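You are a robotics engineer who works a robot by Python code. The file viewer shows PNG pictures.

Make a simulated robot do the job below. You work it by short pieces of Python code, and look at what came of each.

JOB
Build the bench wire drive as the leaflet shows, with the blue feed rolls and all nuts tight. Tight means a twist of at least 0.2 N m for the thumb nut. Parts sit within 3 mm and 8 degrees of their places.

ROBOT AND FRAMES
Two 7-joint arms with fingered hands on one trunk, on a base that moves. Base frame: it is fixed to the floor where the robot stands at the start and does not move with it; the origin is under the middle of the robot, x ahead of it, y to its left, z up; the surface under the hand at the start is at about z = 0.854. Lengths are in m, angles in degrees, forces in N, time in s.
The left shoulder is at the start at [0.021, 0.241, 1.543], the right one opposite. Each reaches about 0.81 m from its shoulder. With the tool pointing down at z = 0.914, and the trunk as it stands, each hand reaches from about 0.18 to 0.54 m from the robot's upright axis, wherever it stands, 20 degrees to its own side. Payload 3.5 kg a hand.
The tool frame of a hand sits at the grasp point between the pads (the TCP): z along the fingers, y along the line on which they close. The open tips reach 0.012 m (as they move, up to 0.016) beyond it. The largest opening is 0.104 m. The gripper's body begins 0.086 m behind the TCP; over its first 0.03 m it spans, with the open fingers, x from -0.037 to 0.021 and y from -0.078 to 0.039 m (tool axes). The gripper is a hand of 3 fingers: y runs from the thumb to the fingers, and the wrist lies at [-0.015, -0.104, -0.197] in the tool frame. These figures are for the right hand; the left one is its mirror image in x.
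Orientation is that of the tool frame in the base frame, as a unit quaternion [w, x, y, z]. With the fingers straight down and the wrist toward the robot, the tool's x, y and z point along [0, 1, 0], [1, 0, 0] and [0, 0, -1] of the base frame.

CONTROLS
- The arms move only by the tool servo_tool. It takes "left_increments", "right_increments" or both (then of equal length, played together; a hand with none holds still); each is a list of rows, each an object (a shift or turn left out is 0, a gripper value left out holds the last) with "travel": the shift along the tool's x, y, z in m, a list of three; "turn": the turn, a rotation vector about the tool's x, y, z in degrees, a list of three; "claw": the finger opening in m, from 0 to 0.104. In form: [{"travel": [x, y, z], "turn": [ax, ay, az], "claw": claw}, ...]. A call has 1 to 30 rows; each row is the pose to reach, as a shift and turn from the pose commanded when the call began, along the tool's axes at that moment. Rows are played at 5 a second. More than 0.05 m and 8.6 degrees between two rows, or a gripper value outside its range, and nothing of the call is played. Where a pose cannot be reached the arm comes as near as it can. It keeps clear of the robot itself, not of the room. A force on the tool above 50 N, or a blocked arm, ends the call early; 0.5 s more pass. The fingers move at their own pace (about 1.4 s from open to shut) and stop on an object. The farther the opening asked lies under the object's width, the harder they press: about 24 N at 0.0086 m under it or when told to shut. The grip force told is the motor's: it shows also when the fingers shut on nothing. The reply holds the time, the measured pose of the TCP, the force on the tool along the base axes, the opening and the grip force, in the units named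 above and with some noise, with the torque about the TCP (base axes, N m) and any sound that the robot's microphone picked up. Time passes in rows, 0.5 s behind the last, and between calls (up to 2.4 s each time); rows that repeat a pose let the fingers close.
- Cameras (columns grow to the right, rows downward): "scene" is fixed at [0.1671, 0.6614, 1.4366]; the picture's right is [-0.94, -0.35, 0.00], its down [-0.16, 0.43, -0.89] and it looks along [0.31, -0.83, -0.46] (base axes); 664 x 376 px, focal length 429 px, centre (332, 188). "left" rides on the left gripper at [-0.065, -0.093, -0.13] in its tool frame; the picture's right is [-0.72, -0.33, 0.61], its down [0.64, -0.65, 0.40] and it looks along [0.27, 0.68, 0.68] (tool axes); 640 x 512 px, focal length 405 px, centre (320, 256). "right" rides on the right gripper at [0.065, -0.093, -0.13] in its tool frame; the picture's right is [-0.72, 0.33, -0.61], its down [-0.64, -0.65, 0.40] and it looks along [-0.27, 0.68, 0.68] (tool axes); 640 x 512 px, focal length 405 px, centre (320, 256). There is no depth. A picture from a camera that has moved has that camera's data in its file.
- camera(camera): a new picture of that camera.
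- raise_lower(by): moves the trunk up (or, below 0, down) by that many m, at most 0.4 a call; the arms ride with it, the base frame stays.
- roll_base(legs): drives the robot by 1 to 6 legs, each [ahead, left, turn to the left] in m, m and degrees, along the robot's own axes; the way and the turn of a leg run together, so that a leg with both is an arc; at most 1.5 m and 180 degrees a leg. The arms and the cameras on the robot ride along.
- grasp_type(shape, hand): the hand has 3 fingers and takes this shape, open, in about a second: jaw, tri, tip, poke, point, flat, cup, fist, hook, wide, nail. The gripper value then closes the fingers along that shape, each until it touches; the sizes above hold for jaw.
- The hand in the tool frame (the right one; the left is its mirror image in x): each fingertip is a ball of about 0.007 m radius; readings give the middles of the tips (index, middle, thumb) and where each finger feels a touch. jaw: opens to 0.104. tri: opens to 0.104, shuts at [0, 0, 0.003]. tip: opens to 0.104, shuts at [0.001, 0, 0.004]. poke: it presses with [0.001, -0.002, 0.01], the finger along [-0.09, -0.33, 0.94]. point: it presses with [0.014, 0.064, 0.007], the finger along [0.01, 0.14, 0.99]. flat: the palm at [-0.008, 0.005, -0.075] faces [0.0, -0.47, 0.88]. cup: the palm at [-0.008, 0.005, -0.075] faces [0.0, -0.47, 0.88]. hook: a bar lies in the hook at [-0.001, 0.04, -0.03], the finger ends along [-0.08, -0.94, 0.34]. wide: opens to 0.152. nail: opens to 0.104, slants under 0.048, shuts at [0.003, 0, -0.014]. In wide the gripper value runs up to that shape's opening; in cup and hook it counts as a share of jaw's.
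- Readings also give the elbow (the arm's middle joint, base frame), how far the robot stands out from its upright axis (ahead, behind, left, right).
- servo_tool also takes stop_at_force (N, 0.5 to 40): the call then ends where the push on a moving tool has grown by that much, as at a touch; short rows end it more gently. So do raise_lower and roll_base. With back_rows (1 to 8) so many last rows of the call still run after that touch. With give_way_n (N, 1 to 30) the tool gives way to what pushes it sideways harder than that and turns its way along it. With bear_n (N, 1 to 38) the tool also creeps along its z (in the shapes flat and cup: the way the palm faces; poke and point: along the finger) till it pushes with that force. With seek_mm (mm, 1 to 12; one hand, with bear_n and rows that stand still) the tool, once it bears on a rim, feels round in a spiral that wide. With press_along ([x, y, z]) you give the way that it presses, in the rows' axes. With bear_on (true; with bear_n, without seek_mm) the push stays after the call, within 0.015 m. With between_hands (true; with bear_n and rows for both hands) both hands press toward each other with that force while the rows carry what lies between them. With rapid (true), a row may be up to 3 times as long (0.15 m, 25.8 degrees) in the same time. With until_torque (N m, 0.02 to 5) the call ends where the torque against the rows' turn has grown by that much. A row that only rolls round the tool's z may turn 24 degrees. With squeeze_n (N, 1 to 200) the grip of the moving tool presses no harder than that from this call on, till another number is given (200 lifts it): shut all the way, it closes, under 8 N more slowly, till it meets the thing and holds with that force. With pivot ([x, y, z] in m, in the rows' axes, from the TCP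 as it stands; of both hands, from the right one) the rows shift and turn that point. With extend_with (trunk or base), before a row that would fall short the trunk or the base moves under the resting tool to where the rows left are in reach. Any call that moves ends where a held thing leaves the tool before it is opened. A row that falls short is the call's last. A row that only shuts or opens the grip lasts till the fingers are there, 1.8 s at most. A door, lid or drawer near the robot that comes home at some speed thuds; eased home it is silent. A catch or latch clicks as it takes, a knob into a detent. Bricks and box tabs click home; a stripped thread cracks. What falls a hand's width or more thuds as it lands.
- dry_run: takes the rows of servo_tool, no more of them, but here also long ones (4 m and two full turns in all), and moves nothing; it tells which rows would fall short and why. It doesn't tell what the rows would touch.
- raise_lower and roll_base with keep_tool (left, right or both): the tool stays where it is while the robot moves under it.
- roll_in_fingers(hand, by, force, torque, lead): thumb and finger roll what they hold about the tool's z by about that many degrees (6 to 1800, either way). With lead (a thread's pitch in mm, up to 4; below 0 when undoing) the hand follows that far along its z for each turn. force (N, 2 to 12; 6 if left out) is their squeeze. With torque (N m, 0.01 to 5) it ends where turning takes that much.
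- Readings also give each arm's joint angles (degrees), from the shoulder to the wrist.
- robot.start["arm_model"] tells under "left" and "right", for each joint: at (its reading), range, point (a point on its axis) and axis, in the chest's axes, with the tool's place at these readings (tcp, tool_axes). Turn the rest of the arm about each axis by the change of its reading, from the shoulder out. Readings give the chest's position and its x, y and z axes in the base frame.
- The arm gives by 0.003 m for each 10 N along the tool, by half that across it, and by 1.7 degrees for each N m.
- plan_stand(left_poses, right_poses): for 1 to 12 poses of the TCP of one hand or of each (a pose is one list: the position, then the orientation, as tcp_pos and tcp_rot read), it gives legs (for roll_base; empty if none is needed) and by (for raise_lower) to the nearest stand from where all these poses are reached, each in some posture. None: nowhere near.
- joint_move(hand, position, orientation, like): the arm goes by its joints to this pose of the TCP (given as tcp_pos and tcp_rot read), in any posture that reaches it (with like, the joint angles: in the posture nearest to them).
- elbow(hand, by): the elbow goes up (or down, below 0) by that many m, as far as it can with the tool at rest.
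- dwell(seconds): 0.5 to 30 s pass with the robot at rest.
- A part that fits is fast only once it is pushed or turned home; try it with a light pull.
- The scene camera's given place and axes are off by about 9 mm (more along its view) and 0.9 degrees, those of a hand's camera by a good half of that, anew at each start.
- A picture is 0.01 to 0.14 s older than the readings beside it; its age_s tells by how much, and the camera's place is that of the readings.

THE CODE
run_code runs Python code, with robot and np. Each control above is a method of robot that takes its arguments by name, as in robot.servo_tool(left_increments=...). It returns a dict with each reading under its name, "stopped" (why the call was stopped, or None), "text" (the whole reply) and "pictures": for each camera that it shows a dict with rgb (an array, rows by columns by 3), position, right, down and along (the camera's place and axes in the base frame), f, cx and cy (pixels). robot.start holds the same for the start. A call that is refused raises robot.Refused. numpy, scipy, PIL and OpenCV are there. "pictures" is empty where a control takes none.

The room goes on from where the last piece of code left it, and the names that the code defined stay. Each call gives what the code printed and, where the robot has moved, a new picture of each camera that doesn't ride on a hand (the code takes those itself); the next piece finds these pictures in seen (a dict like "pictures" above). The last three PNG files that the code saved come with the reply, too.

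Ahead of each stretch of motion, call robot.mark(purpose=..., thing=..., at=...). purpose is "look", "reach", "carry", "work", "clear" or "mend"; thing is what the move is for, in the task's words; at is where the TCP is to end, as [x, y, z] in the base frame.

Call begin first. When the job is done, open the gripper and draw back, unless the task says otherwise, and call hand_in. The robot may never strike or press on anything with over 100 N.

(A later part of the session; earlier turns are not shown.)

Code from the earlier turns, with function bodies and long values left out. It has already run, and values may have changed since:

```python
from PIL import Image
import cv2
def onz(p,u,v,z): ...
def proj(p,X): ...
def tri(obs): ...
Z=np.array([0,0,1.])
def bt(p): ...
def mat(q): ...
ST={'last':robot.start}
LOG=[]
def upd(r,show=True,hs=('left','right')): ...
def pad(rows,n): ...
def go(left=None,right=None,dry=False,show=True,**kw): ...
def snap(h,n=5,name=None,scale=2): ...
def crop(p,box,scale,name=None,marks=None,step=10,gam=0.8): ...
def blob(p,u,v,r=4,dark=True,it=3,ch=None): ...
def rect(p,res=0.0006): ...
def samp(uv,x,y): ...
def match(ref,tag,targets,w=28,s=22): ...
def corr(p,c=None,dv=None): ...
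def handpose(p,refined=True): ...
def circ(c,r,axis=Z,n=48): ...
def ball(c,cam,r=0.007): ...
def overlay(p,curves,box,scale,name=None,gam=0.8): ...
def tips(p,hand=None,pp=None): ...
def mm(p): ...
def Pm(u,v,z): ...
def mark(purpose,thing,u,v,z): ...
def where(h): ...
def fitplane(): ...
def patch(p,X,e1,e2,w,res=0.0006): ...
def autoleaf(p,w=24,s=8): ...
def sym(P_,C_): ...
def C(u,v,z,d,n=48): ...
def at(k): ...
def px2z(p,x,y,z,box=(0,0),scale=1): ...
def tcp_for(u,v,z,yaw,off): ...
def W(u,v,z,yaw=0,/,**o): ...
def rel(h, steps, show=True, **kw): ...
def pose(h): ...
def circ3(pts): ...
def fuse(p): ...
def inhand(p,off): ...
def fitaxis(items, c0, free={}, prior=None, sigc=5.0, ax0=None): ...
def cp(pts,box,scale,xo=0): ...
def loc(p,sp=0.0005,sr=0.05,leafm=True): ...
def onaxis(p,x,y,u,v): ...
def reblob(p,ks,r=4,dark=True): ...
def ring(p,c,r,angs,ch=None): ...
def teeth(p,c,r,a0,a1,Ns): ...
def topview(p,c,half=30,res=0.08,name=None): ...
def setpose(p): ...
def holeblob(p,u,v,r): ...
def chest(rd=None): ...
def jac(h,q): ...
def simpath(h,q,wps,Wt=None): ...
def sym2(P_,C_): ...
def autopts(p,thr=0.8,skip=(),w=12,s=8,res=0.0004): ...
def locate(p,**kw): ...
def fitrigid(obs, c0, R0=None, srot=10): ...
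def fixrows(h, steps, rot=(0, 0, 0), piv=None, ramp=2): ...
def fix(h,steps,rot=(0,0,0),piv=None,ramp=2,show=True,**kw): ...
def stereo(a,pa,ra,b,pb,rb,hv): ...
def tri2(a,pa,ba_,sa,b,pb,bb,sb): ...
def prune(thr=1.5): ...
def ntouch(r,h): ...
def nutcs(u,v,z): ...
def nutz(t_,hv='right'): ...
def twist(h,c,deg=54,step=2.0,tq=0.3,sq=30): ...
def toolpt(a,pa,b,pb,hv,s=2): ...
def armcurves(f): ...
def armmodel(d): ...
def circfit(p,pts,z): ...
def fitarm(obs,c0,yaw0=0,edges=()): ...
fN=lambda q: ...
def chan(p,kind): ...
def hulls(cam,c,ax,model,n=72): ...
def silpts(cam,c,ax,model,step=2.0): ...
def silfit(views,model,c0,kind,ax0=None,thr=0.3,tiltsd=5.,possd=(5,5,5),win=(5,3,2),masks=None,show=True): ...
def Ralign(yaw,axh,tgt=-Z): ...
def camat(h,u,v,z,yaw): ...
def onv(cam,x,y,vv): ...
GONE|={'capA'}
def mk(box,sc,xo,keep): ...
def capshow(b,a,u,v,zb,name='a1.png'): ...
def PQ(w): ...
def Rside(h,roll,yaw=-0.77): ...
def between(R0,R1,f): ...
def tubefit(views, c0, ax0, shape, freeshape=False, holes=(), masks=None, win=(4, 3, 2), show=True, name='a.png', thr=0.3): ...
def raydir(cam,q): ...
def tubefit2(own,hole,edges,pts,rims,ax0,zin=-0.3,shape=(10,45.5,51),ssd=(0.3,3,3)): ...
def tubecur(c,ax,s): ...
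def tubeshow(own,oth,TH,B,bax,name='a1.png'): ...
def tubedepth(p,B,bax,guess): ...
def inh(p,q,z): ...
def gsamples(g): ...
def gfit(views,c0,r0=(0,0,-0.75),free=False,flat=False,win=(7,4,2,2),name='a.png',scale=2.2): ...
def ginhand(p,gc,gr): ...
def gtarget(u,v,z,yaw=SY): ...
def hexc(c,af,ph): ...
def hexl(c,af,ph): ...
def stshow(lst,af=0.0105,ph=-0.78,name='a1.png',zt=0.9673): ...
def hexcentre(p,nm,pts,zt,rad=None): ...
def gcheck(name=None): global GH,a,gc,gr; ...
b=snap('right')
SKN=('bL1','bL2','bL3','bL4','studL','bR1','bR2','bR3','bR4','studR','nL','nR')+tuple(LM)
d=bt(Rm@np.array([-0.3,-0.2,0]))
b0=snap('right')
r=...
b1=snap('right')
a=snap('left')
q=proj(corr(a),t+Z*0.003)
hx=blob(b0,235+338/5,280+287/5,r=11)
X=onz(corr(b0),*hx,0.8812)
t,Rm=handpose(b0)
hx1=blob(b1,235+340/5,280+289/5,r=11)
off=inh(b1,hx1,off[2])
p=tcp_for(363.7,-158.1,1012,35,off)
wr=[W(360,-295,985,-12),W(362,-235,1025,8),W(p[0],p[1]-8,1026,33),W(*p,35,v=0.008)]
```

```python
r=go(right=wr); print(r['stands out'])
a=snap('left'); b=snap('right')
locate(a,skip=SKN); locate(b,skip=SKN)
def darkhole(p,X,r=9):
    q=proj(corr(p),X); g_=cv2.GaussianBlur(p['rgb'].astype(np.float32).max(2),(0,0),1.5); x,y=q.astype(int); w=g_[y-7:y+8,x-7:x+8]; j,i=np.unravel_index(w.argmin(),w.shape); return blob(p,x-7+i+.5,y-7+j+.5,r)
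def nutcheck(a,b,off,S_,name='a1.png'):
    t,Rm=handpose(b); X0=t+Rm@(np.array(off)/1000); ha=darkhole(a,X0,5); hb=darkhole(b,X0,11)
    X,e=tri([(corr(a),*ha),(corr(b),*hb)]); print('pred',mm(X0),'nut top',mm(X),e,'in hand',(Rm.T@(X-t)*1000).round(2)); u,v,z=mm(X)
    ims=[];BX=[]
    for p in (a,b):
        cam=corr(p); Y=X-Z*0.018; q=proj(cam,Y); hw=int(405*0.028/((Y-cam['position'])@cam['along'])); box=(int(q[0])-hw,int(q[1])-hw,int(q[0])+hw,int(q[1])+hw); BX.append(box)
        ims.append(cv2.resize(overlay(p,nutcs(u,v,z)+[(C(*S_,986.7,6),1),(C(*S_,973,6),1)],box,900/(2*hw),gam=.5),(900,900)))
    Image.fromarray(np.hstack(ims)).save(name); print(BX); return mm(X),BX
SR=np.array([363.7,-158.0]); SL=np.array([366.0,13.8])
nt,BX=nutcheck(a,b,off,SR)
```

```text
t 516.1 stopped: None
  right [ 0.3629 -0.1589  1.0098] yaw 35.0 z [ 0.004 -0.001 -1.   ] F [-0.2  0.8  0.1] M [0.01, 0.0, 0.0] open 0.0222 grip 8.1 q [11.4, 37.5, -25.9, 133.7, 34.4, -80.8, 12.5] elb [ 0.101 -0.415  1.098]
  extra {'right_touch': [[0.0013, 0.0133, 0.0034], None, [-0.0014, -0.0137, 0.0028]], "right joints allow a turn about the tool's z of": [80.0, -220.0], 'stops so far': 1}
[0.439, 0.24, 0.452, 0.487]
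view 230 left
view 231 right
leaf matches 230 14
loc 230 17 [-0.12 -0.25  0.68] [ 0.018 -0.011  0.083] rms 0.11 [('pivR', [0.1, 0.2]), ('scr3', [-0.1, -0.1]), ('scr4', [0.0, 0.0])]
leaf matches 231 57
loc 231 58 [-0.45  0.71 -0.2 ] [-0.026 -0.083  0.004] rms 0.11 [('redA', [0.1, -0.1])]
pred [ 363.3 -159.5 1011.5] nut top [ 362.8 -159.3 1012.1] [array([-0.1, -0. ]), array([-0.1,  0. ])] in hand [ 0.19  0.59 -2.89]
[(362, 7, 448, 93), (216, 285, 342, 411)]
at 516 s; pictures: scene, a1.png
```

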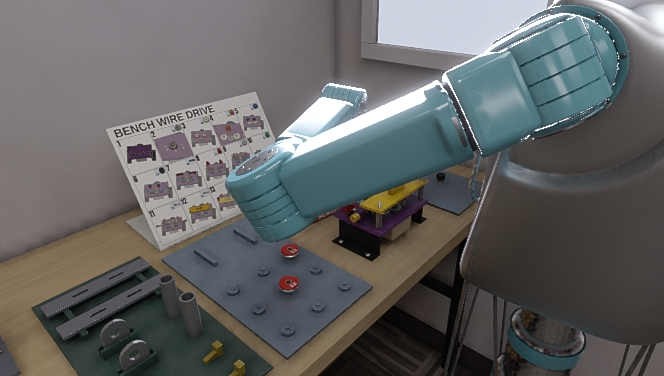

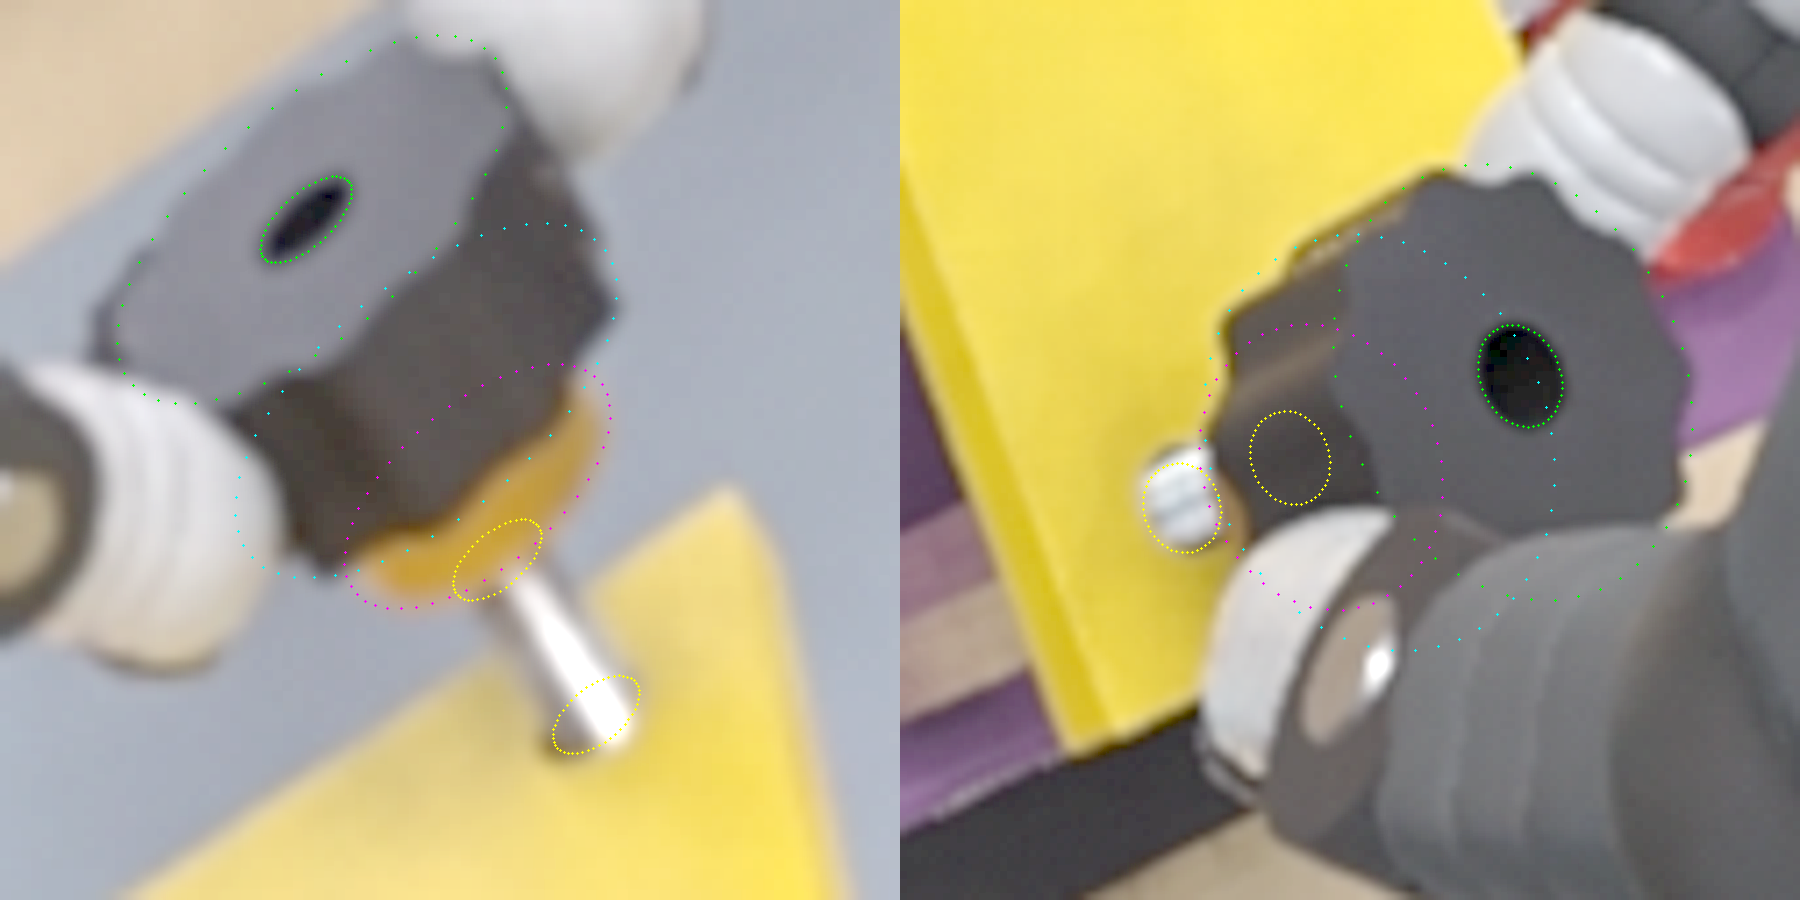

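```python
r=rel('right',[(1.2,1.8,-1.5),(1.2,1.8,-2.8),(1.2,1.8,-2.8)],stop_at_force=3)
a=snap('left'); b=snap('right'); locate(a,skip=SKN); locate(b,skip=SKN)
off=np.array([0.19,0.59,-2.89]); nt,BX=nutcheck(a,b,off,SR)
```

```text
t 516.9 stopped: None
  right [ 0.3628 -0.157   1.0064] yaw 35.0 z [ 0.002 -0.001 -1.   ] F [0.2 0.3 0.2] M [-0.03, -0.01, 0.01] open 0.0222 grip 7.4 q [11.5, 37.0, -26.5, 133.2, 33.7, -80.5, 12.5] elb [ 0.098 -0.412  1.098]
  extra {'right_touch': [[0.0011, 0.0129, 0.0041], None, [-0.0009, -0.0126, 0.0032]], "right joints allow a turn about the tool's z of": [80.0, -220.0], 'stops so far': 1}
view 232 left
view 233 right
leaf matches 232 14
loc 232 17 [-0.09 -0.28  0.6 ] [ 0.015 -0.01   0.082] rms 0.11 [('pivR', [0.1, 0.3]), ('scr3', [-0.0, -0.1]), ('scr4', [-0.0, -0.0])]
leaf matches 233 55
loc 233 56 [ 0.16  0.6  -0.36] [-0.027  0.036 -0.004] rms 0.08 [('redA', [-0.0, 0.0])]
pred [ 363.6 -156.4 1009.1] nut top [ 363.6 -156.4 1008.9] [array([-0.3, -0. ]), array([-0.4,  0.1])] in hand [ 0.22  0.6  -2.74]
[(363, 14, 449, 100), (215, 285, 341, 411)]
at 517 s; pictures: scene, a1.png
```

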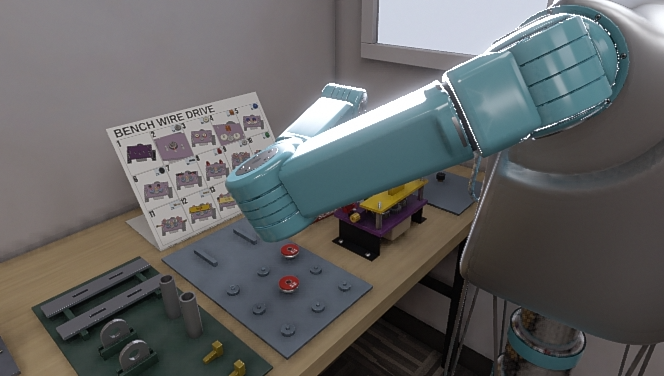

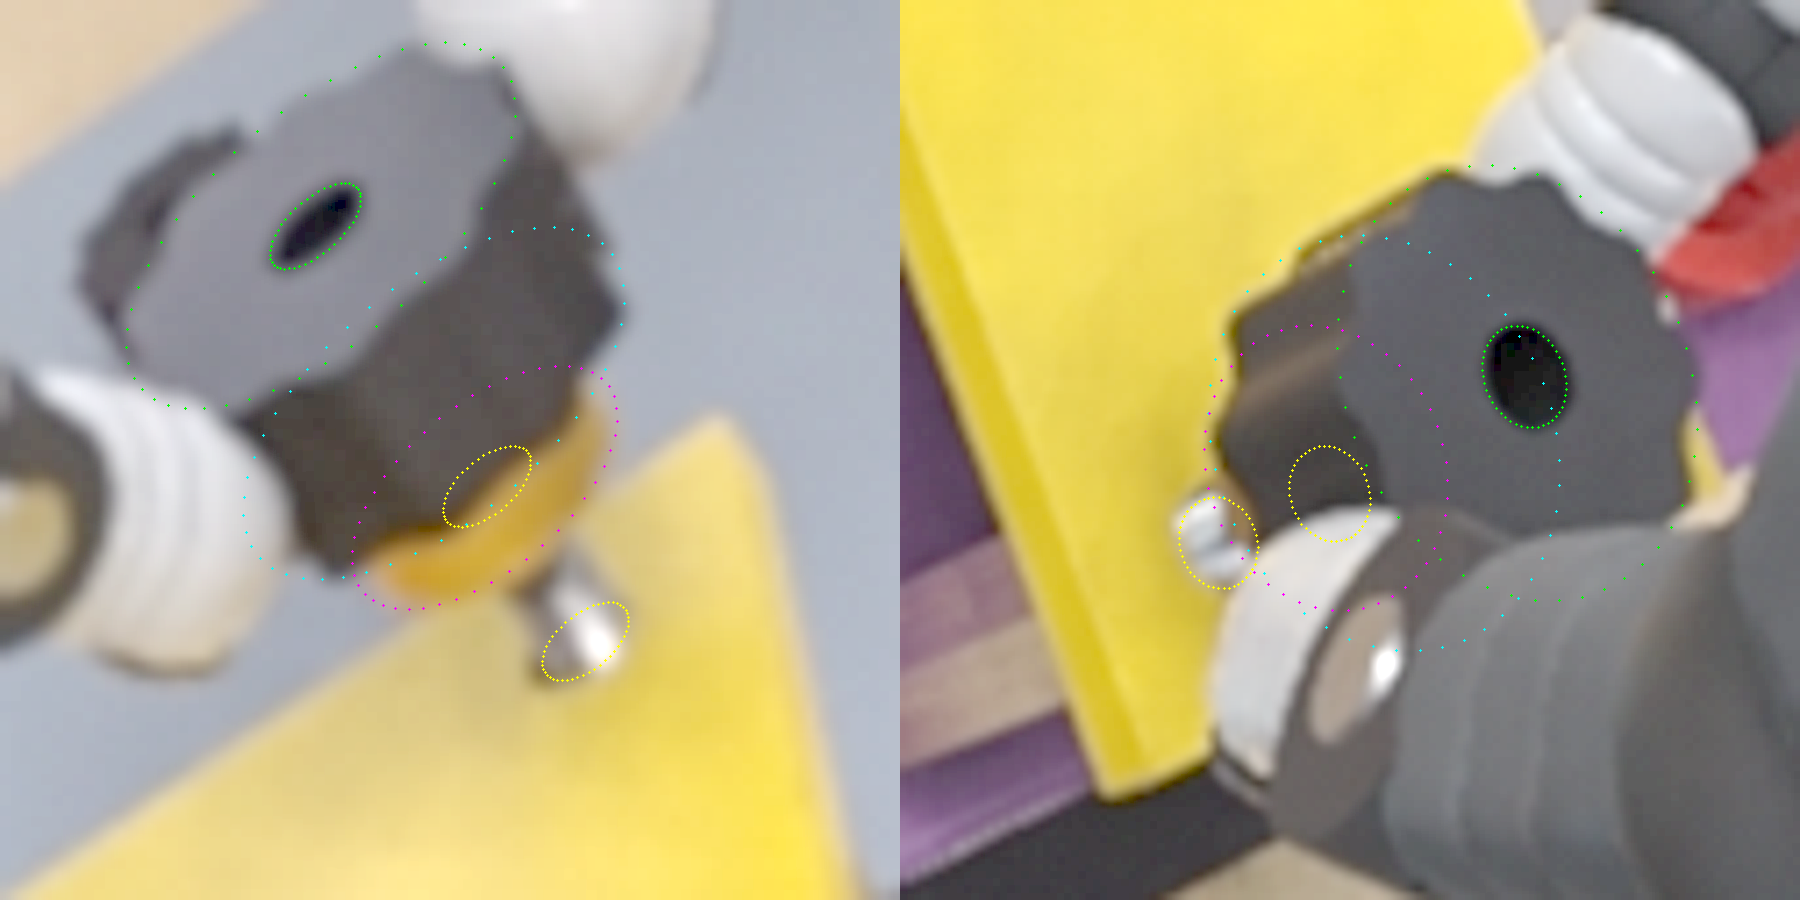

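```python
r=rel('right',[(0.2,-0.7,-k) for k in (0.5,1.5,3,4.5,6,8,10,12,14)],stop_at_force=3)
a=snap('left'); b=snap('right'); locate(a,skip=SKN); locate(b,skip=SKN)
nt,BX=nutcheck(a,b,off,SR)
```

```text
t 519.3 stopped: stopped in row 9 (right hand): the force on the tool changed by as much as was asked; the commanded pose now lies on the row's line, as far along as the tool got
  right [ 0.3636 -0.1569  0.9956] yaw 35.0 z [ 0.002 -0.001 -1.   ] F [-0.4 -0.8  0.8] M [-0.01, -0.03, -0.05] open 0.0227 grip 8.1 q [10.1, 37.1, -26.9, 131.9, 32.7, -78.3, 11.7] elb [ 0.098 -0.41   1.099]
  extra {'right_touch': [[0.0005, 0.0129, 0.0039], None, [-0.0005, -0.013, 0.0031]], "right joints allow a turn about the tool's z of": [80.0, -220.0], 'stops so far': 1, 'stopped in row 9 (right hand)': "the force on the tool changed by as much as was asked; the commanded pose now lies on the row's line, as far along as the tool got"}
view 234 left
view 235 right
leaf matches 234 14
loc 234 17 [-0.13 -0.31  0.69] [ 0.017 -0.014  0.073] rms 0.12 [('pivR', [0.1, 0.4]), ('scr3', [-0.0, -0.1]), ('scr4', [0.0, -0.0])]
leaf matches 235 57
loc 235 58 [-0.02  0.42  0.37] [-0.023 -0.009  0.011] rms 0.07 [('redA', [0.1, 0.1])]
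pred [ 363.5 -157.3  998.2] nut top [ 363.5 -157.5  998.1] [array([-0.1, -0. ]), array([-0.1,  0. ])] in hand [ 0.01  0.38 -2.87]
[(372, 26, 456, 110), (216, 286, 342, 412)]
at 519 s; pictures: scene, a1.png
```

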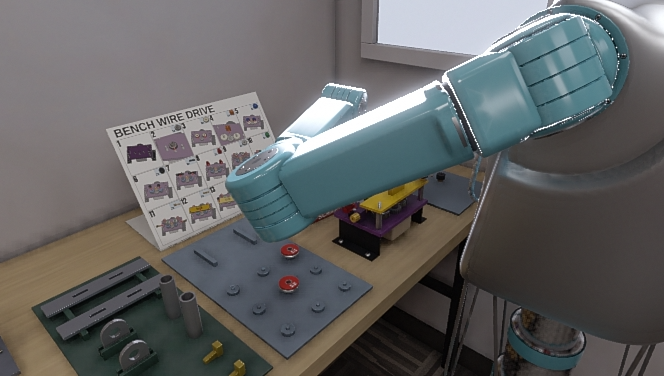

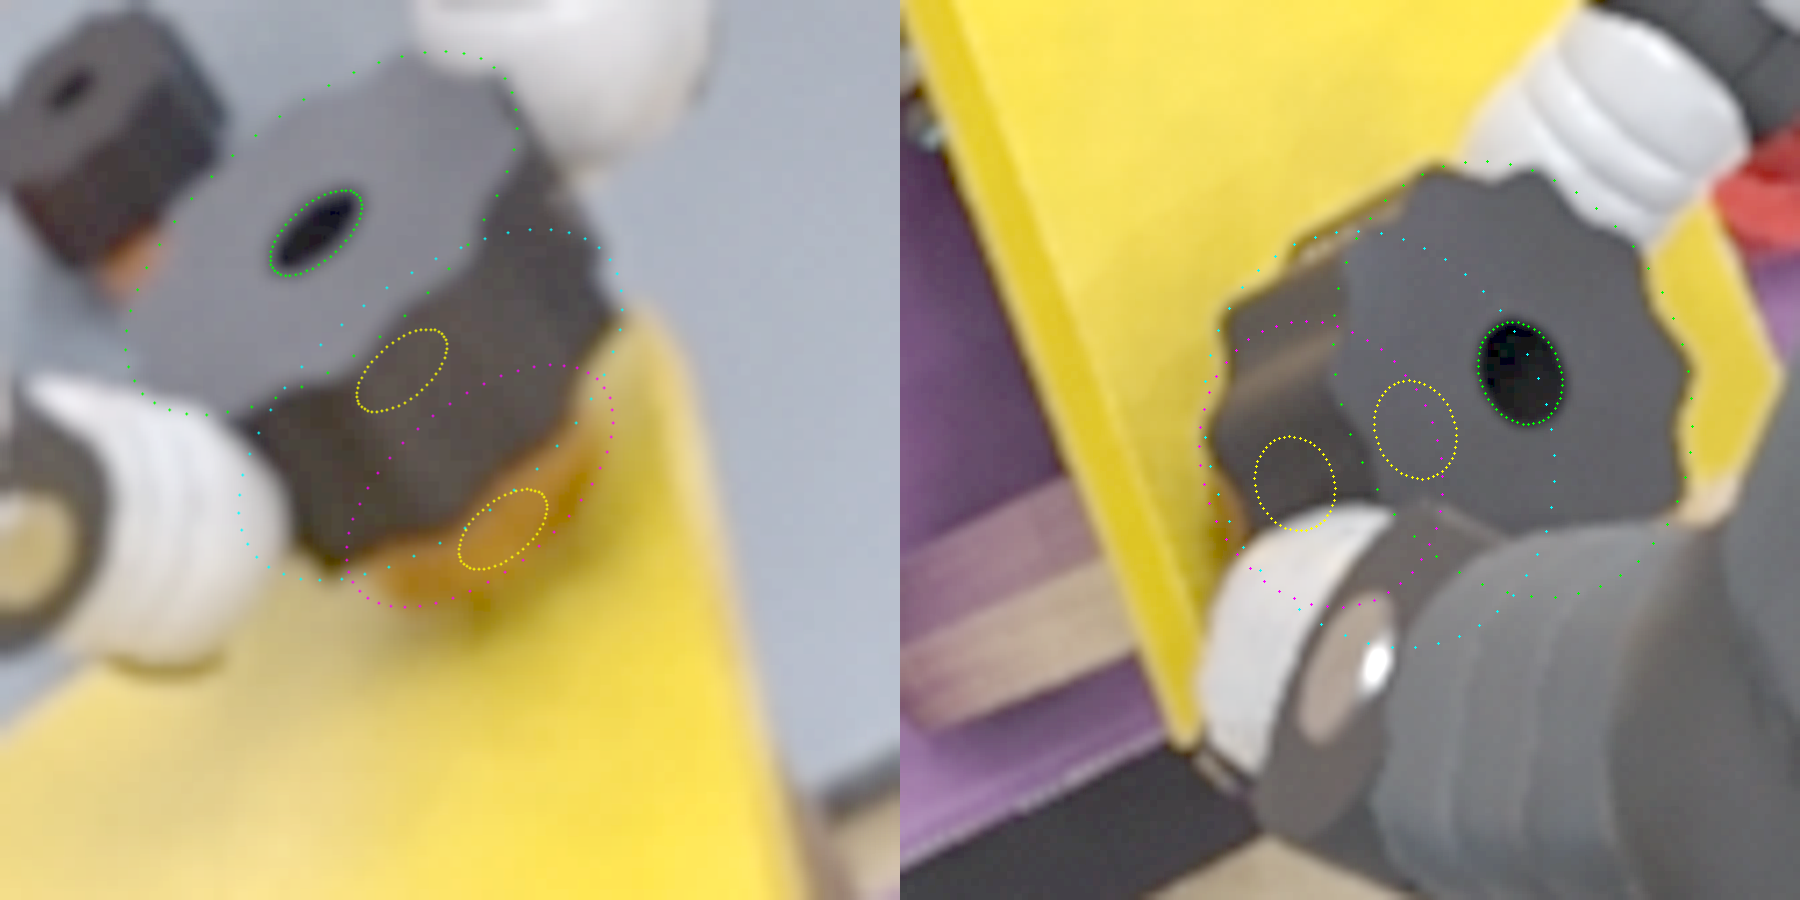

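```python
mark('work','thumb nut',363.6,-157.8,991.5)
r=upd(robot.roll_in_fingers(hand='right',by=1440,lead=1.3,torque=0.08,force=8),hs=['right']); print(r['text'][:600])
a=snap('left'); b=snap('right'); locate(a,skip=SKN); locate(b,skip=SKN)
nt,BX=nutcheck(a,b,off,SR)
```

```text
t 561.2 stopped: the twist at the wrist rose to the torque asked for
  right [ 0.3646 -0.1576  0.9927] yaw 34.9 z [ 0.  0. -1.] F [-0.2 -0.3 -0.3] M [0.01, 0.04, -0.01] open 0.0306 grip 0.2 q [9.8, 37.0, -27.0, 131.4, 32.5, -77.6, 11.6] elb [ 0.096 -0.41   1.095]
  extra {'stops so far': 1, 'fingers rolled': 819.0, 'strokes': 21}
clock: 561.2
left_tcp_pos: [0.3848, -0.1124, 1.0269]
left_tcp_rot: [0.0, 0.999, 0.04, -0.001]
left_force: [-0.2, -0.8, 0.7]
left_wrist_torque: [0.01, 0.03, 0.03]
left_opening: 0.0189
left_finger_force: 0.0
left_shape: tri
left_fingertips: [[-0.0092, 0.0166, 0.0041], [0.0092, 0.0166, 0.0041], [0.0004, -0.0185, 0.0032]]
left_joint angles: [59.2, 33.7, -72.8, 112.2, 58.7, -60.8, 8.2]
left_elbow: [0.3819, 0.2699, 1.2006]
right_tcp_pos: [0.2863, -0.2753, 0.9927]
right_tcp_rot: [0.0, 0.613, 0.79, 0.0]
right_force: [-0.3, -0.2, -0.3]
right_wrist_torque: [0.01, 0.04, -0.01]
right_opening: 0.0306
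right
view 236 left
view 237 right
leaf matches 236 14
loc 236 17 [-0.09 -0.27  0.64] [ 0.017 -0.012  0.084] rms 0.11 [('pivR', [0.1, 0.3]), ('scr3', [-0.1, -0.1]), ('scr4', [0.0, 0.0])]
leaf matches 237 55
loc 237 56 [-0.4   0.26 -0.2 ] [ 0.006 -0.042  0.036] rms 0.07 [('redA', [-0.0, -0.1])]
pred [ 364.4 -157.5  995.1] nut top [ 363.7 -157.7  995.1] [array([-0.4, -0.1]), array([-0.6,  0.1])] in hand [ 0.4  -0.18 -2.85]
[(375, 30, 457, 112), (215, 286, 341, 412)]
at 561 s; pictures: scene, a1.png
```

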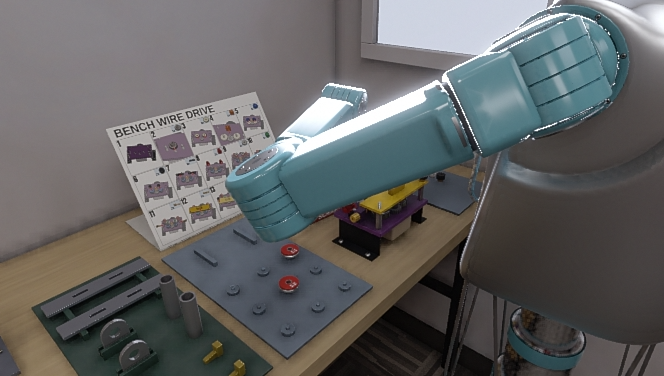

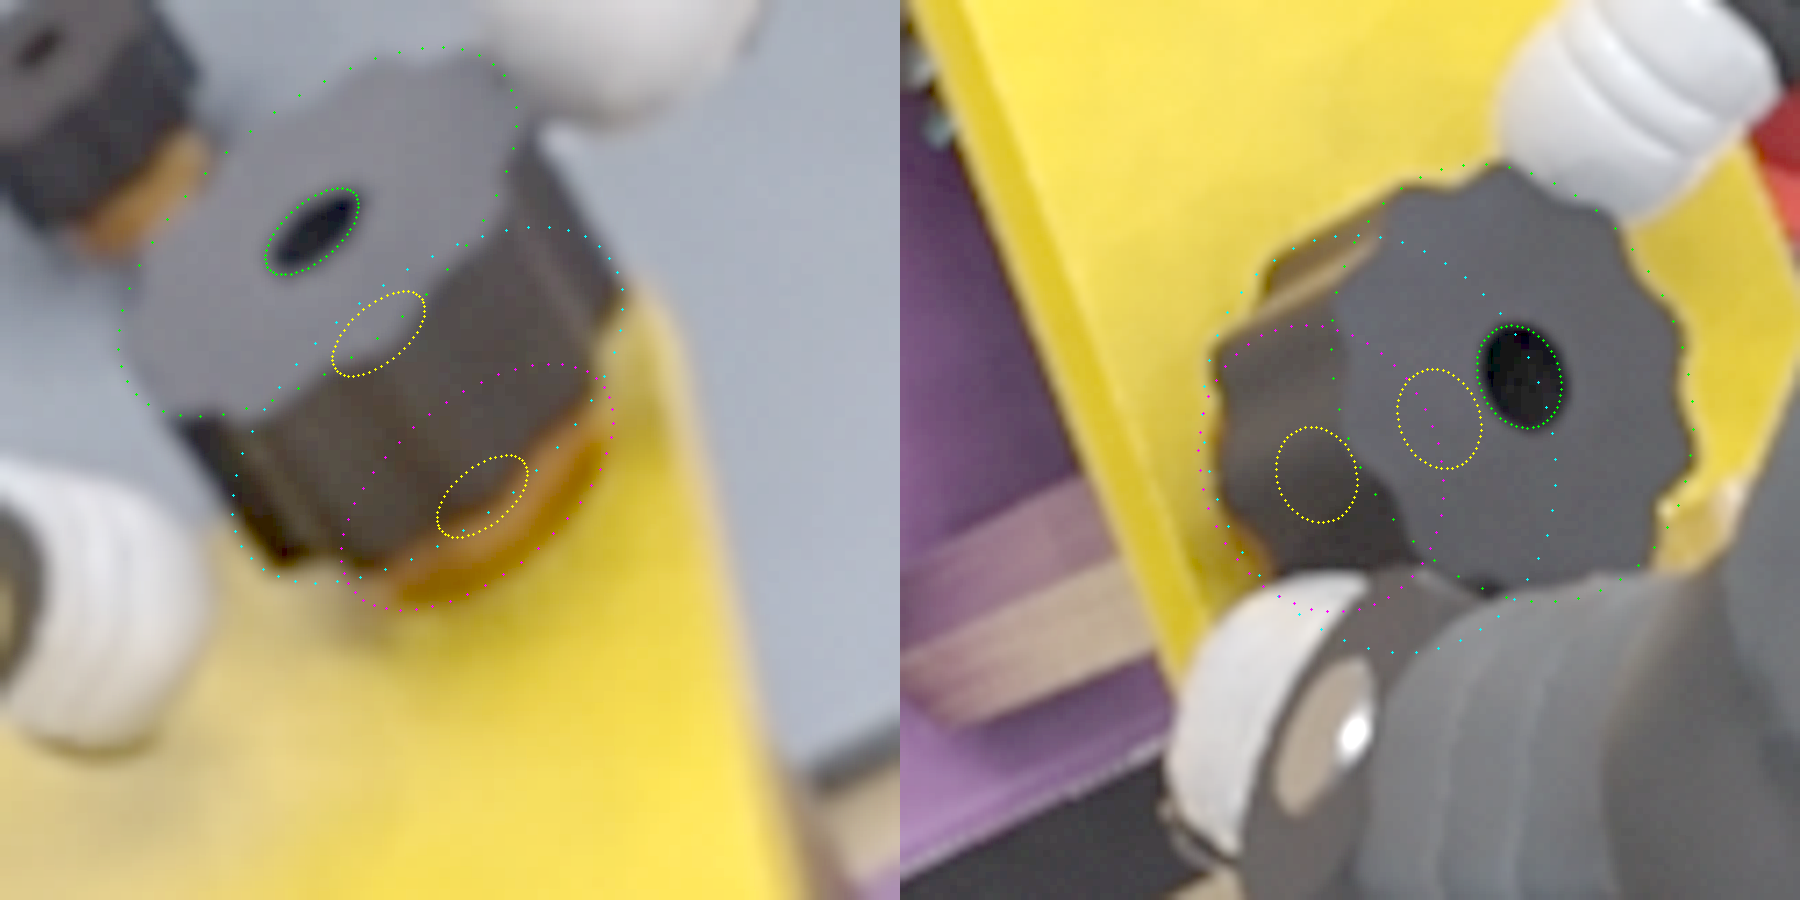

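```python
r=twist('right',(363.9,-157.7))
a=snap('left'); b=snap('right'); locate(a,skip=SKN); locate(b,skip=SKN)
nt,BX=nutcheck(a,b,off,SR)
for l in LOG:
    if l.get('stopped') and 'torque' in l['stopped']: print(l['clock'],l['stopped'][:60],l['right_wrist_torque'],l['right_finger_force'],l['right_opening'],round(np.degrees(np.arctan2(*bt(mat(l['right_tcp_rot'])[:,1])[1::-1])),1))
```

```text
t 570.9 stopped: stopped in row 27 (right hand): the torque grew by the amount asked; the commanded pose is now the measured one
  right [ 0.3643 -0.1568  0.9934] yaw -7.5 z [ 0.002  0.003 -1.   ] F [-0.2  0.2  0.2] M [-0.03, -0.03, 0.26] open 0.0189 grip 23.8 q [5.9, 19.2, -31.6, 134.3, -6.9, -98.9, 41.9] elb [ 0.079 -0.323  1.05 ]
  extra {'right_touch': [[0.0002, 0.0138, 0.0022], None, [0.0002, -0.0123, 0.0026]], "right joints allow a turn about the tool's z of": [40.0, -260.0], 'stops so far': 1, 'stopped in row 27 (right hand)': 'the torque grew by the amount asked; the commanded pose is now the measured one'}
view 238 left
view 239 right
leaf matches 238 14
loc 238 17 [-0.09 -0.31  0.64] [ 0.02  -0.013  0.081] rms 0.10 [('pivR', [0.2, 0.3]), ('scr3', [-0.0, -0.1]), ('scr4', [-0.0, 0.0])]
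leaf matches 239 0
loc 239 1 [-0.51  0.09  0.08] [-0.003 -0.029  0.012] rms 0.09 [('nut4', [-0.1, 0.0])]
pred [ 364.1 -155.9  995.2] nut top [ 363.7 -157.4  995.1] [array([-0.5, -0.1]), array([-0.6,  0.6])] in hand [-1.31  0.46 -2.8 ]
[(375, 30, 457, 112), (219, 288, 343, 412)]
202.6 the twist at the wrist rose to the torque asked for [-0.02, -0.02, -0.02] 0.0 0.0295 106.8
209.6 stopped in row 6 (right hand): the torque grew by the amount [0.02, -0.01, 0.31] 24.3 0.0187 73.0
264.9 the twist at the wrist rose to the torque asked for [-0.01, 0.01, -0.02] 0.0 0.0297 34.9
272.3 stopped in row 23 (right hand): the torque grew by the amoun [-0.02, -0.02, 0.27] 23.7 0.0167 0.5
561.2 the twist at the wrist rose to the torque asked for [0.01, 0.04, -0.01] 0.2 0.0306 34.9
570.9 stopped in row 27 (right hand): the torque grew by the amoun [-0.03, -0.03, 0.26] 23.8 0.0189 -7.5
at 571 s; pictures: scene, a1.png
```

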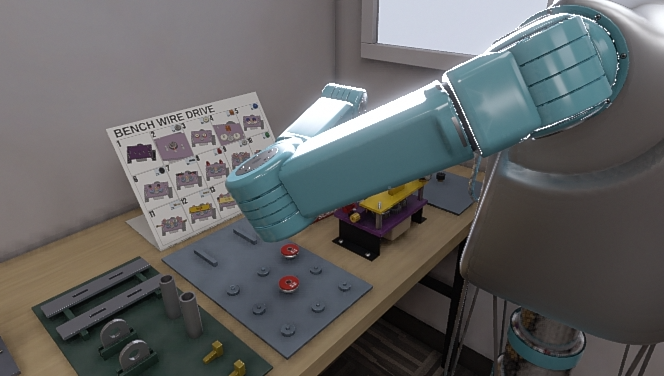

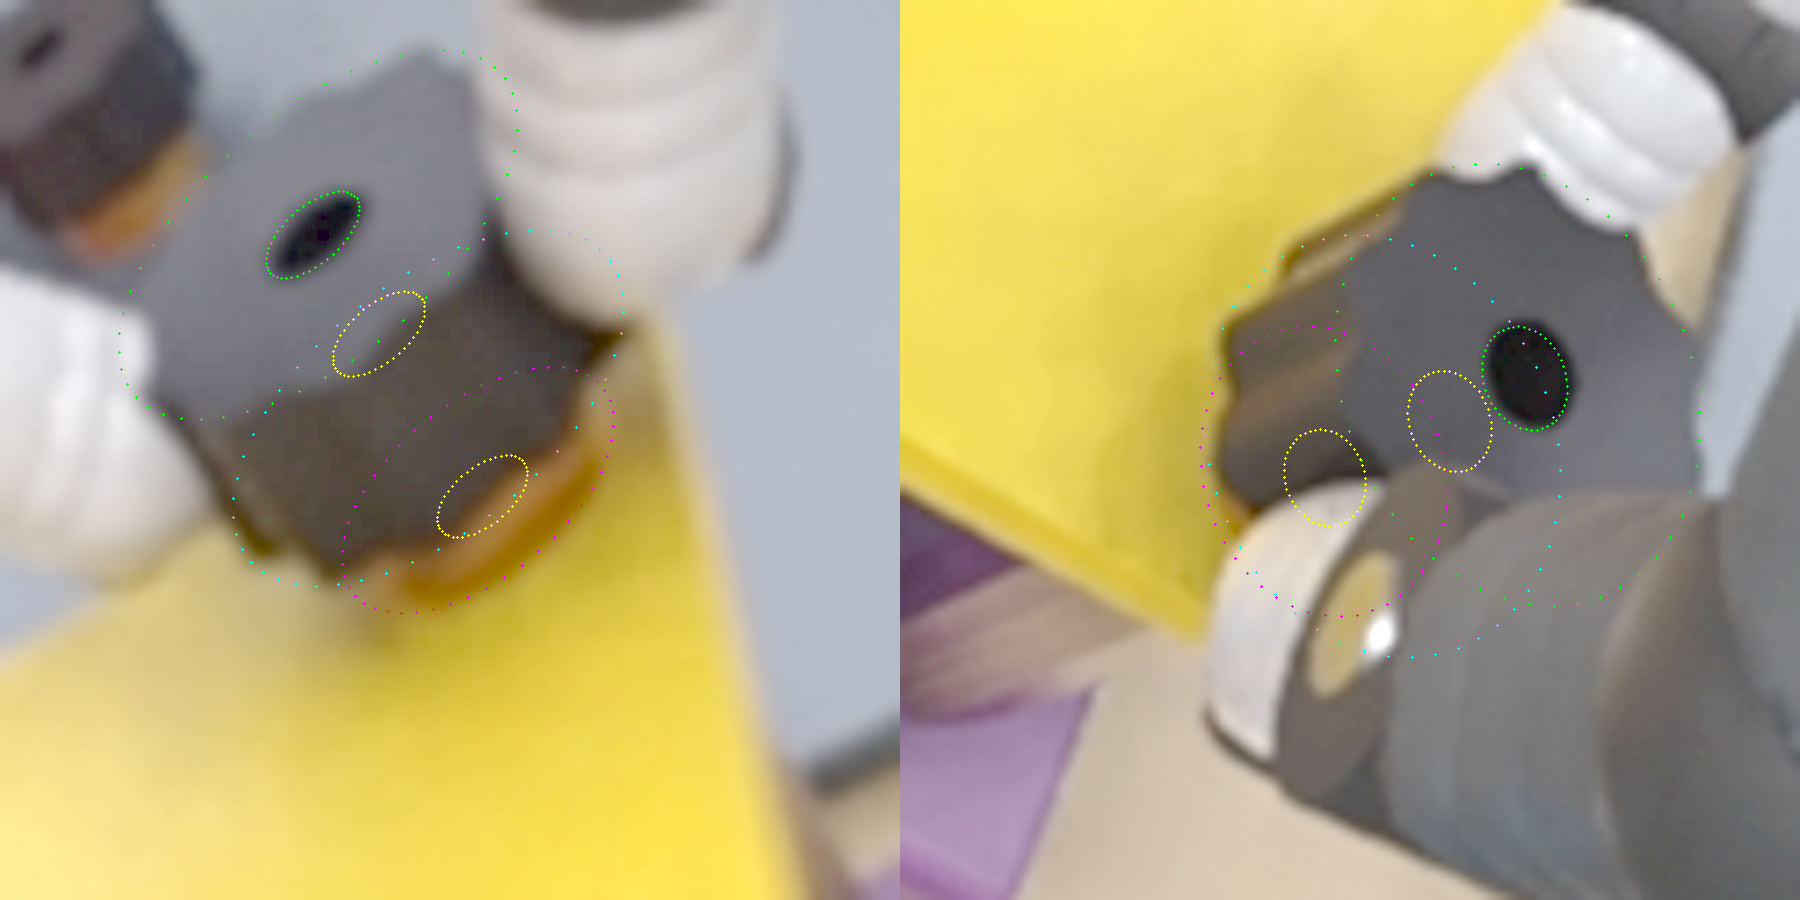

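```python
mark('clear','thumb nut',364,-158,1025)
r=rel('right',[(0,0,0,0.036),(0,0,0,0.036),(0,0,10),(0,0,28)],show=False)
mark('reach','thumb nut',430.1,-396.1,878)
wr=[W(385,-235,1022,-12,claw=0.044),W(422,-370,965,-20),W(430.1,-396.1,925,-20),W(430.1,-396.1,900,-20,v=0.015)]
wl=[W(420,85,1030,-85),W(450,150,1018,-105)]
for o in simpath('right',ST['last']['right_joint angles'],wr): print(o[0].tolist(),o[1].tolist())
r=go(left=wl,right=wr); print(r['stands out'])
b=snap('right'); q=proj(corr(b),Pm(430.1,-396.1,881.2)); hx=darkhole(b,Pm(430.1,-396.1,881.2),10); X=onz(corr(b),*hx,0.8812); t,Rm=handpose(b); nh=Rm.T@(X-t)*1000; print(hx,mm(X),mm(t),nh.round(2))
Image.fromarray(overlay(b,nutcs(*mm(X)),(int(q[0])-70,int(q[1])-90,int(q[0])+70,int(q[1])+60),6,gam=0.5)).save('a2.png')
```

```text
[6.8, 25.1, -16.3, 136.0, 4.8, -100.8, 37.9] [85.5, -359.9, 1066.7]
[-0.1, 33.2, 0.4, 117.5, 14.9, -79.6, 33.7] [54.9, -404.7, 1087.2]
[-1.0, 33.3, 0.8, 108.2, 15.7, -69.8, 31.1] [50.8, -405.4, 1087.4]
[-1.5, 31.9, -0.3, 104.3, 14.0, -65.4, 30.9] [48.3, -398.7, 1083.1]
t 575.6 stopped: None
  left [0.4497 0.1492 1.019 ] yaw -105.1 z [ 0.002  0.    -1.   ] F [-0.2 -0.4 -0.2] M [0.01, 0.03, -0.02] open 0.0189 grip 0.0 q [63.7, 37.7, -68.2, 82.6, 101.6, -75.3, -69.4] elb [0.262 0.405 1.227]
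  right [ 0.4296 -0.3963  0.9003] yaw -20.2 z [ 0.  0. -1.] F [ 0.2 -0.2 -0.1] M [0.03, -0.02, 0.0] open 0.0437 grip 0.1 q [-1.4, 31.9, -0.4, 104.3, 14.0, -65.6, 31.1] elb [ 0.049 -0.399  1.082]
  extra {"left joints allow a turn about the tool's z of": [120.0, -210.0], "right joints allow a turn about the tool's z of": [180.0, -190.0], 'stops so far': 1}
[0.548, 0.24, 0.478, 0.466]
view 240 right
(np.float64(274.15110791991367), np.float64(351.8646256530872)) [ 430.4 -395.2  881.2] [ 430.3 -395.2  900.4] [-0.03  0.11 19.18]
at 576 s; pictures: scene, a2.png
```

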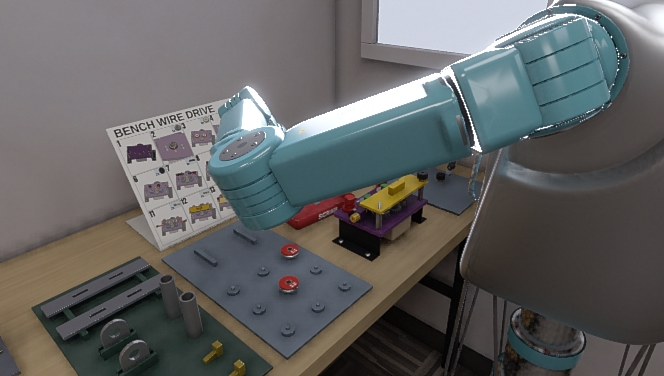

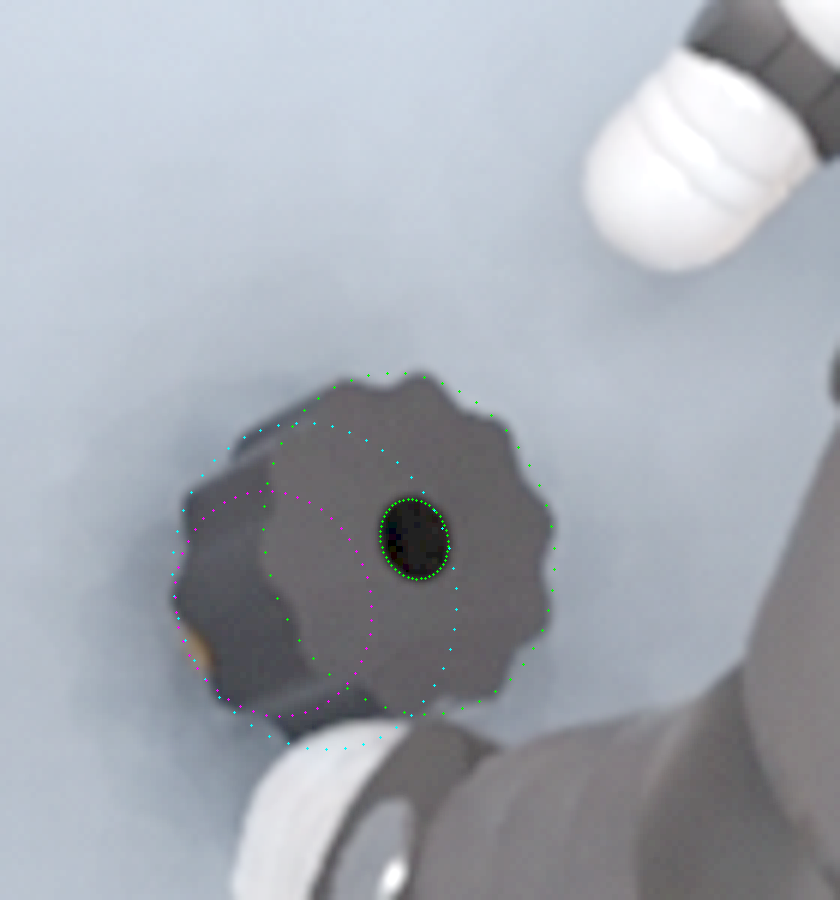

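```python
r=rel('right',[(0,0,-8),(0,0,-16),(0,0,-22),(0,0,-22,0.0),(0,0,-22,0.0),(0,0,-22,0.0)],squeeze_n=8)
b0=snap('right'); GONE.add('nut4') if isinstance(GONE,set) else GONE.append('nut4')
mark('carry','thumb nut',366,13.9,996)
if r['right_opening']>0.012: r=rel('right',[(0,0,5),(0,0,15),(0,0,35)])
b1=snap('right')
Image.fromarray(np.hstack([crop(p,(235,280,355,400),6,gam=0.5) for p in (b0,b1)])).save('a1.png')
t,Rm=handpose(b0); hx=darkhole(b0,t+Z*0.003,11); X=onz(corr(b0),*hx,0.8812); off=(Rm.T@(X-t)*1000); print(off)
t,Rm=handpose(b1); hx1=darkhole(b1,t+Z*0.003,11); off=inh(b1,hx1,off[2]); print(off)
for yaw in (45,55,65):
    p=tcp_for(366,13.9,1012,yaw,off)
    wr=[W(425,-370,985,-15),W(410,-230,1030,15),W(385,-80,1035,yaw-12),W(p[0],p[1]-8,1026,yaw),W(*p,yaw,v=0.008)]
    print(yaw,[(o[0].tolist(),o[1].tolist()) for o in simpath('right',ST['last']['right_joint angles'],wr+[W(p[0],p[1],993,yaw),W(p[0],p[1],993,yaw-45)])][-3:], mm(camat('right',*p,yaw)['position']),mm(camat('right',*p,yaw-45)['position']))
```

```text
t 578.5 stopped: None
  right [ 0.4318 -0.3962  0.8789] yaw -20.2 z [ 0.  0. -1.] F [-0.   0.1  0.6] M [0.0, 0.0, 0.0] open 0.0232 grip 8.1 q [-1.5, 30.6, -1.4, 100.7, 12.4, -61.9, 30.9] elb [ 0.048 -0.391  1.079]
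  extra {'left_mean force': [-0.01, -0.1, 0.2], 'right_mean force': [-0.25, -0.18, -0.06], 'right_touch': [[0.0018, 0.0138, 0.0045], None, [-0.0004, -0.0128, 0.003]], "right joints allow a turn about the tool's z of": [160.0, -140.0], 'stops so far': 1}
view 241 right
t 579.5 stopped: None
  right [ 0.4301 -0.3953  0.9143] yaw -20.2 z [ 0.001 -0.001 -1.   ] F [-0.4  0.9 -0.7] M [-0.02, -0.01, 0.02] open 0.0222 grip 8.4 q [-1.2, 32.5, 0.3, 106.6, 14.6, -68.1, 31.1] elb [ 0.049 -0.403  1.086]
  extra {'right_touch': [[0.0011, 0.0143, 0.0051], None, [-0.0003, -0.013, 0.0033]], "right joints allow a turn about the tool's z of": [180.0, -190.0], 'stops so far': 1}
view 242 right
[-1.4083  0.9874 -2.1629]
[-1.43  0.83 -2.16]
45 [([24.9, 11.1, -47.0, 119.9, 19.6, -88.4, 12.9], [169.5, -276.2, 1070.8]), ([23.4, 11.9, -47.6, 118.2, 18.7, -85.1, 12.3], [162.0, -279.9, 1067.8]), ([16.2, -2.3, -51.6, 115.3, -20.0, -101.4, 45.0], [125.3, -204.3, 1053.1])] [ 252.6   -4.7 1139.4] [ 271.9   79.9 1139.4]
55 [([26.8, 12.9, -45.8, 118.0, 28.6, -85.9, 3.7], [178.3, -285.6, 1076.8]), ([25.3, 13.5, -46.4, 116.3, 27.6, -82.9, 2.8], [170.9, -288.5, 1073.5]), ([16.5, 0.7, -50.1, 117.6, -12.9, -97.4, 37.4], [127.5, -220.6, 1052.2])] [ 257.6  -24.1 1139.4] [ 261.9   62.5 1139.4]
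65 [([29.1, 14.1, -45.2, 115.3, 37.4, -84.3, -5.8], [188.5, -292.1, 1083.7]), ([27.6, 14.6, -45.8, 113.7, 36.5, -81.5, -7.1], [181.3, -294.4, 1080.1]), ([17.3, 3.7, -48.6, 119.0, -5.0, -93.7, 29.7], [132.2, -236.6, 1053.1])] [ 265.9  -42.3 1139.4] [ 255.    43.8 1139.4]
at 580 s; pictures: scene, a1.png
```

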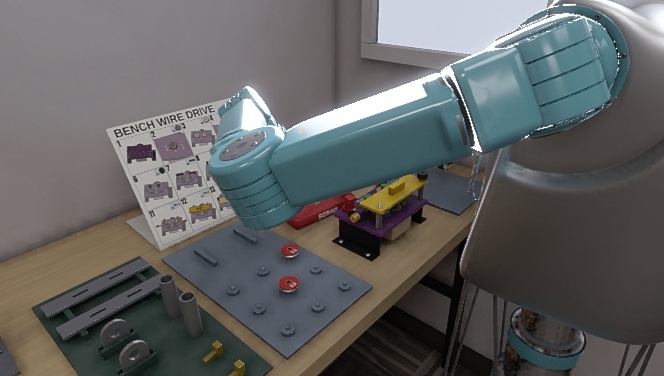

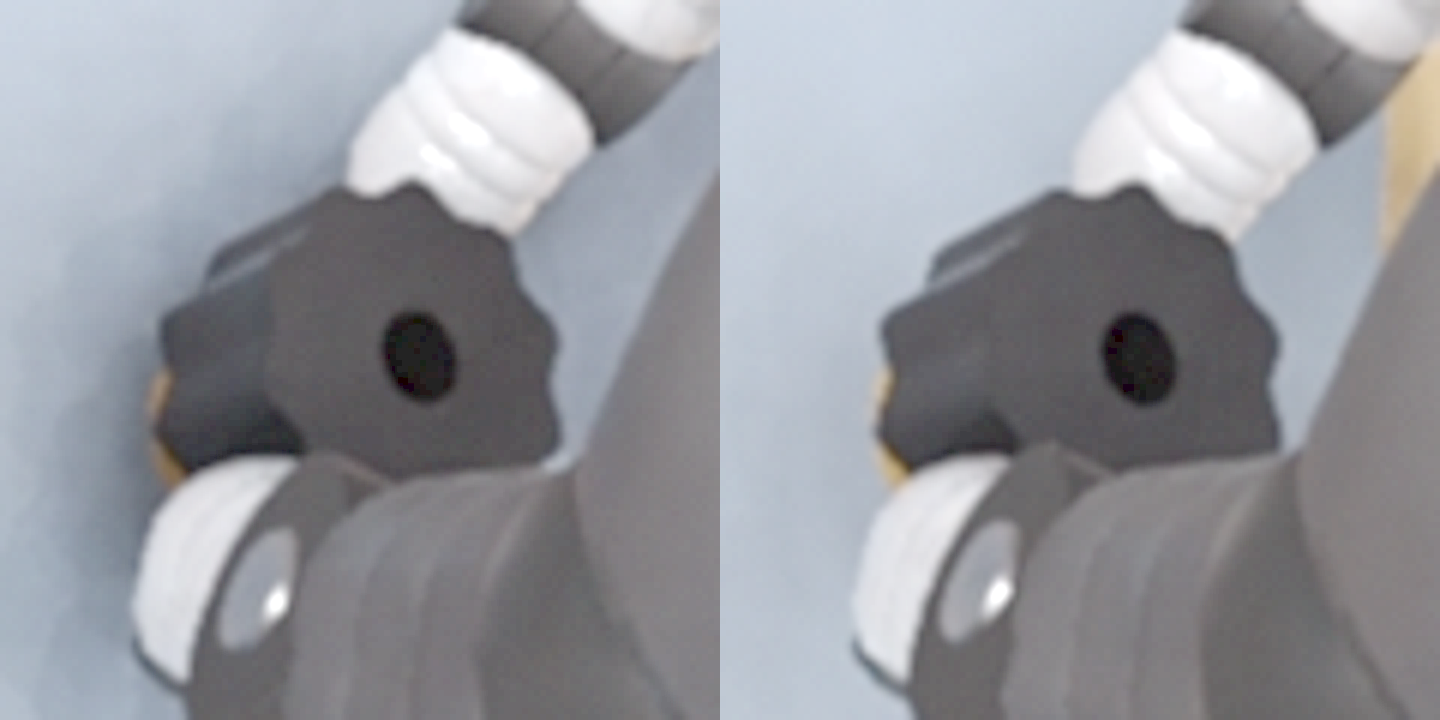

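```python
yaw=42; p=tcp_for(366,13.9,1012,yaw,off)
wr=[W(425,-370,985,-15),W(410,-230,1030,15),W(385,-80,1035,yaw-10),W(p[0],p[1]-8,1026,yaw),W(*p,yaw,v=0.008)]
go(right=wr+[W(p[0],p[1],993,yaw),W(p[0],p[1],993,yaw-52)],dry=True)
r=go(right=wr); print(r['stands out'])
a=snap('left'); b=snap('right'); locate(a,skip=SKN); locate(b,skip=SKN)
nt,BX=nutcheck(a,b,off,SL)
```

```text
26 every row is in reach
right fingertips at the last pose, as now bent (base frame): [[0.362, -0.124, 0.989], [0.34, -0.122, 1.052], [0.33, -0.106, 0.99]]
t 583.2 stopped: None
  right [0.3647 0.0134 1.0096] yaw 42.1 z [ 0.001 -0.002 -1.   ] F [ 0.2 -0.2 -0.2] M [0.02, -0.01, 0.0] open 0.0223 grip 8.0 q [27.2, 12.7, -50.1, 120.4, 18.6, -88.4, 19.0] elb [ 0.179 -0.285  1.076]
  extra {'right_touch': [[0.0012, 0.0148, 0.0035], None, [-0.0011, -0.0128, 0.0028]], "right joints allow a turn about the tool's z of": [50.0, -210.0], 'stops so far': 1}
[0.548, 0.24, 0.479, 0.356]
view 243 left
view 244 right
leaf matches 243 0
loc 243 3 [ 0.07 -0.27  0.04] [ 0.015  0.004 -0.007] rms 0.68 [('scr3', [0.2, -0.4]), ('scr4', [0.1, -1.4]), ('oh2', [-0.2, 0.7])]
leaf matches 244 16
loc 244 18 [0.6  0.59 0.19] [-0.023  0.032  0.028] rms 0.10 [('redA', [-0.1, 0.2]), ('redB', [0.2, -0.0])]
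pred [ 366.5   12.5 1012.5] nut top [ 365.9   12.6 1012.9] [array([-0.3,  0. ]), array([-0.5, -0.1])] in hand [-0.91  0.45 -2.56]
[(280, 78, 362, 160), (218, 288, 342, 412)]
at 583 s; pictures: scene, a1.png
```

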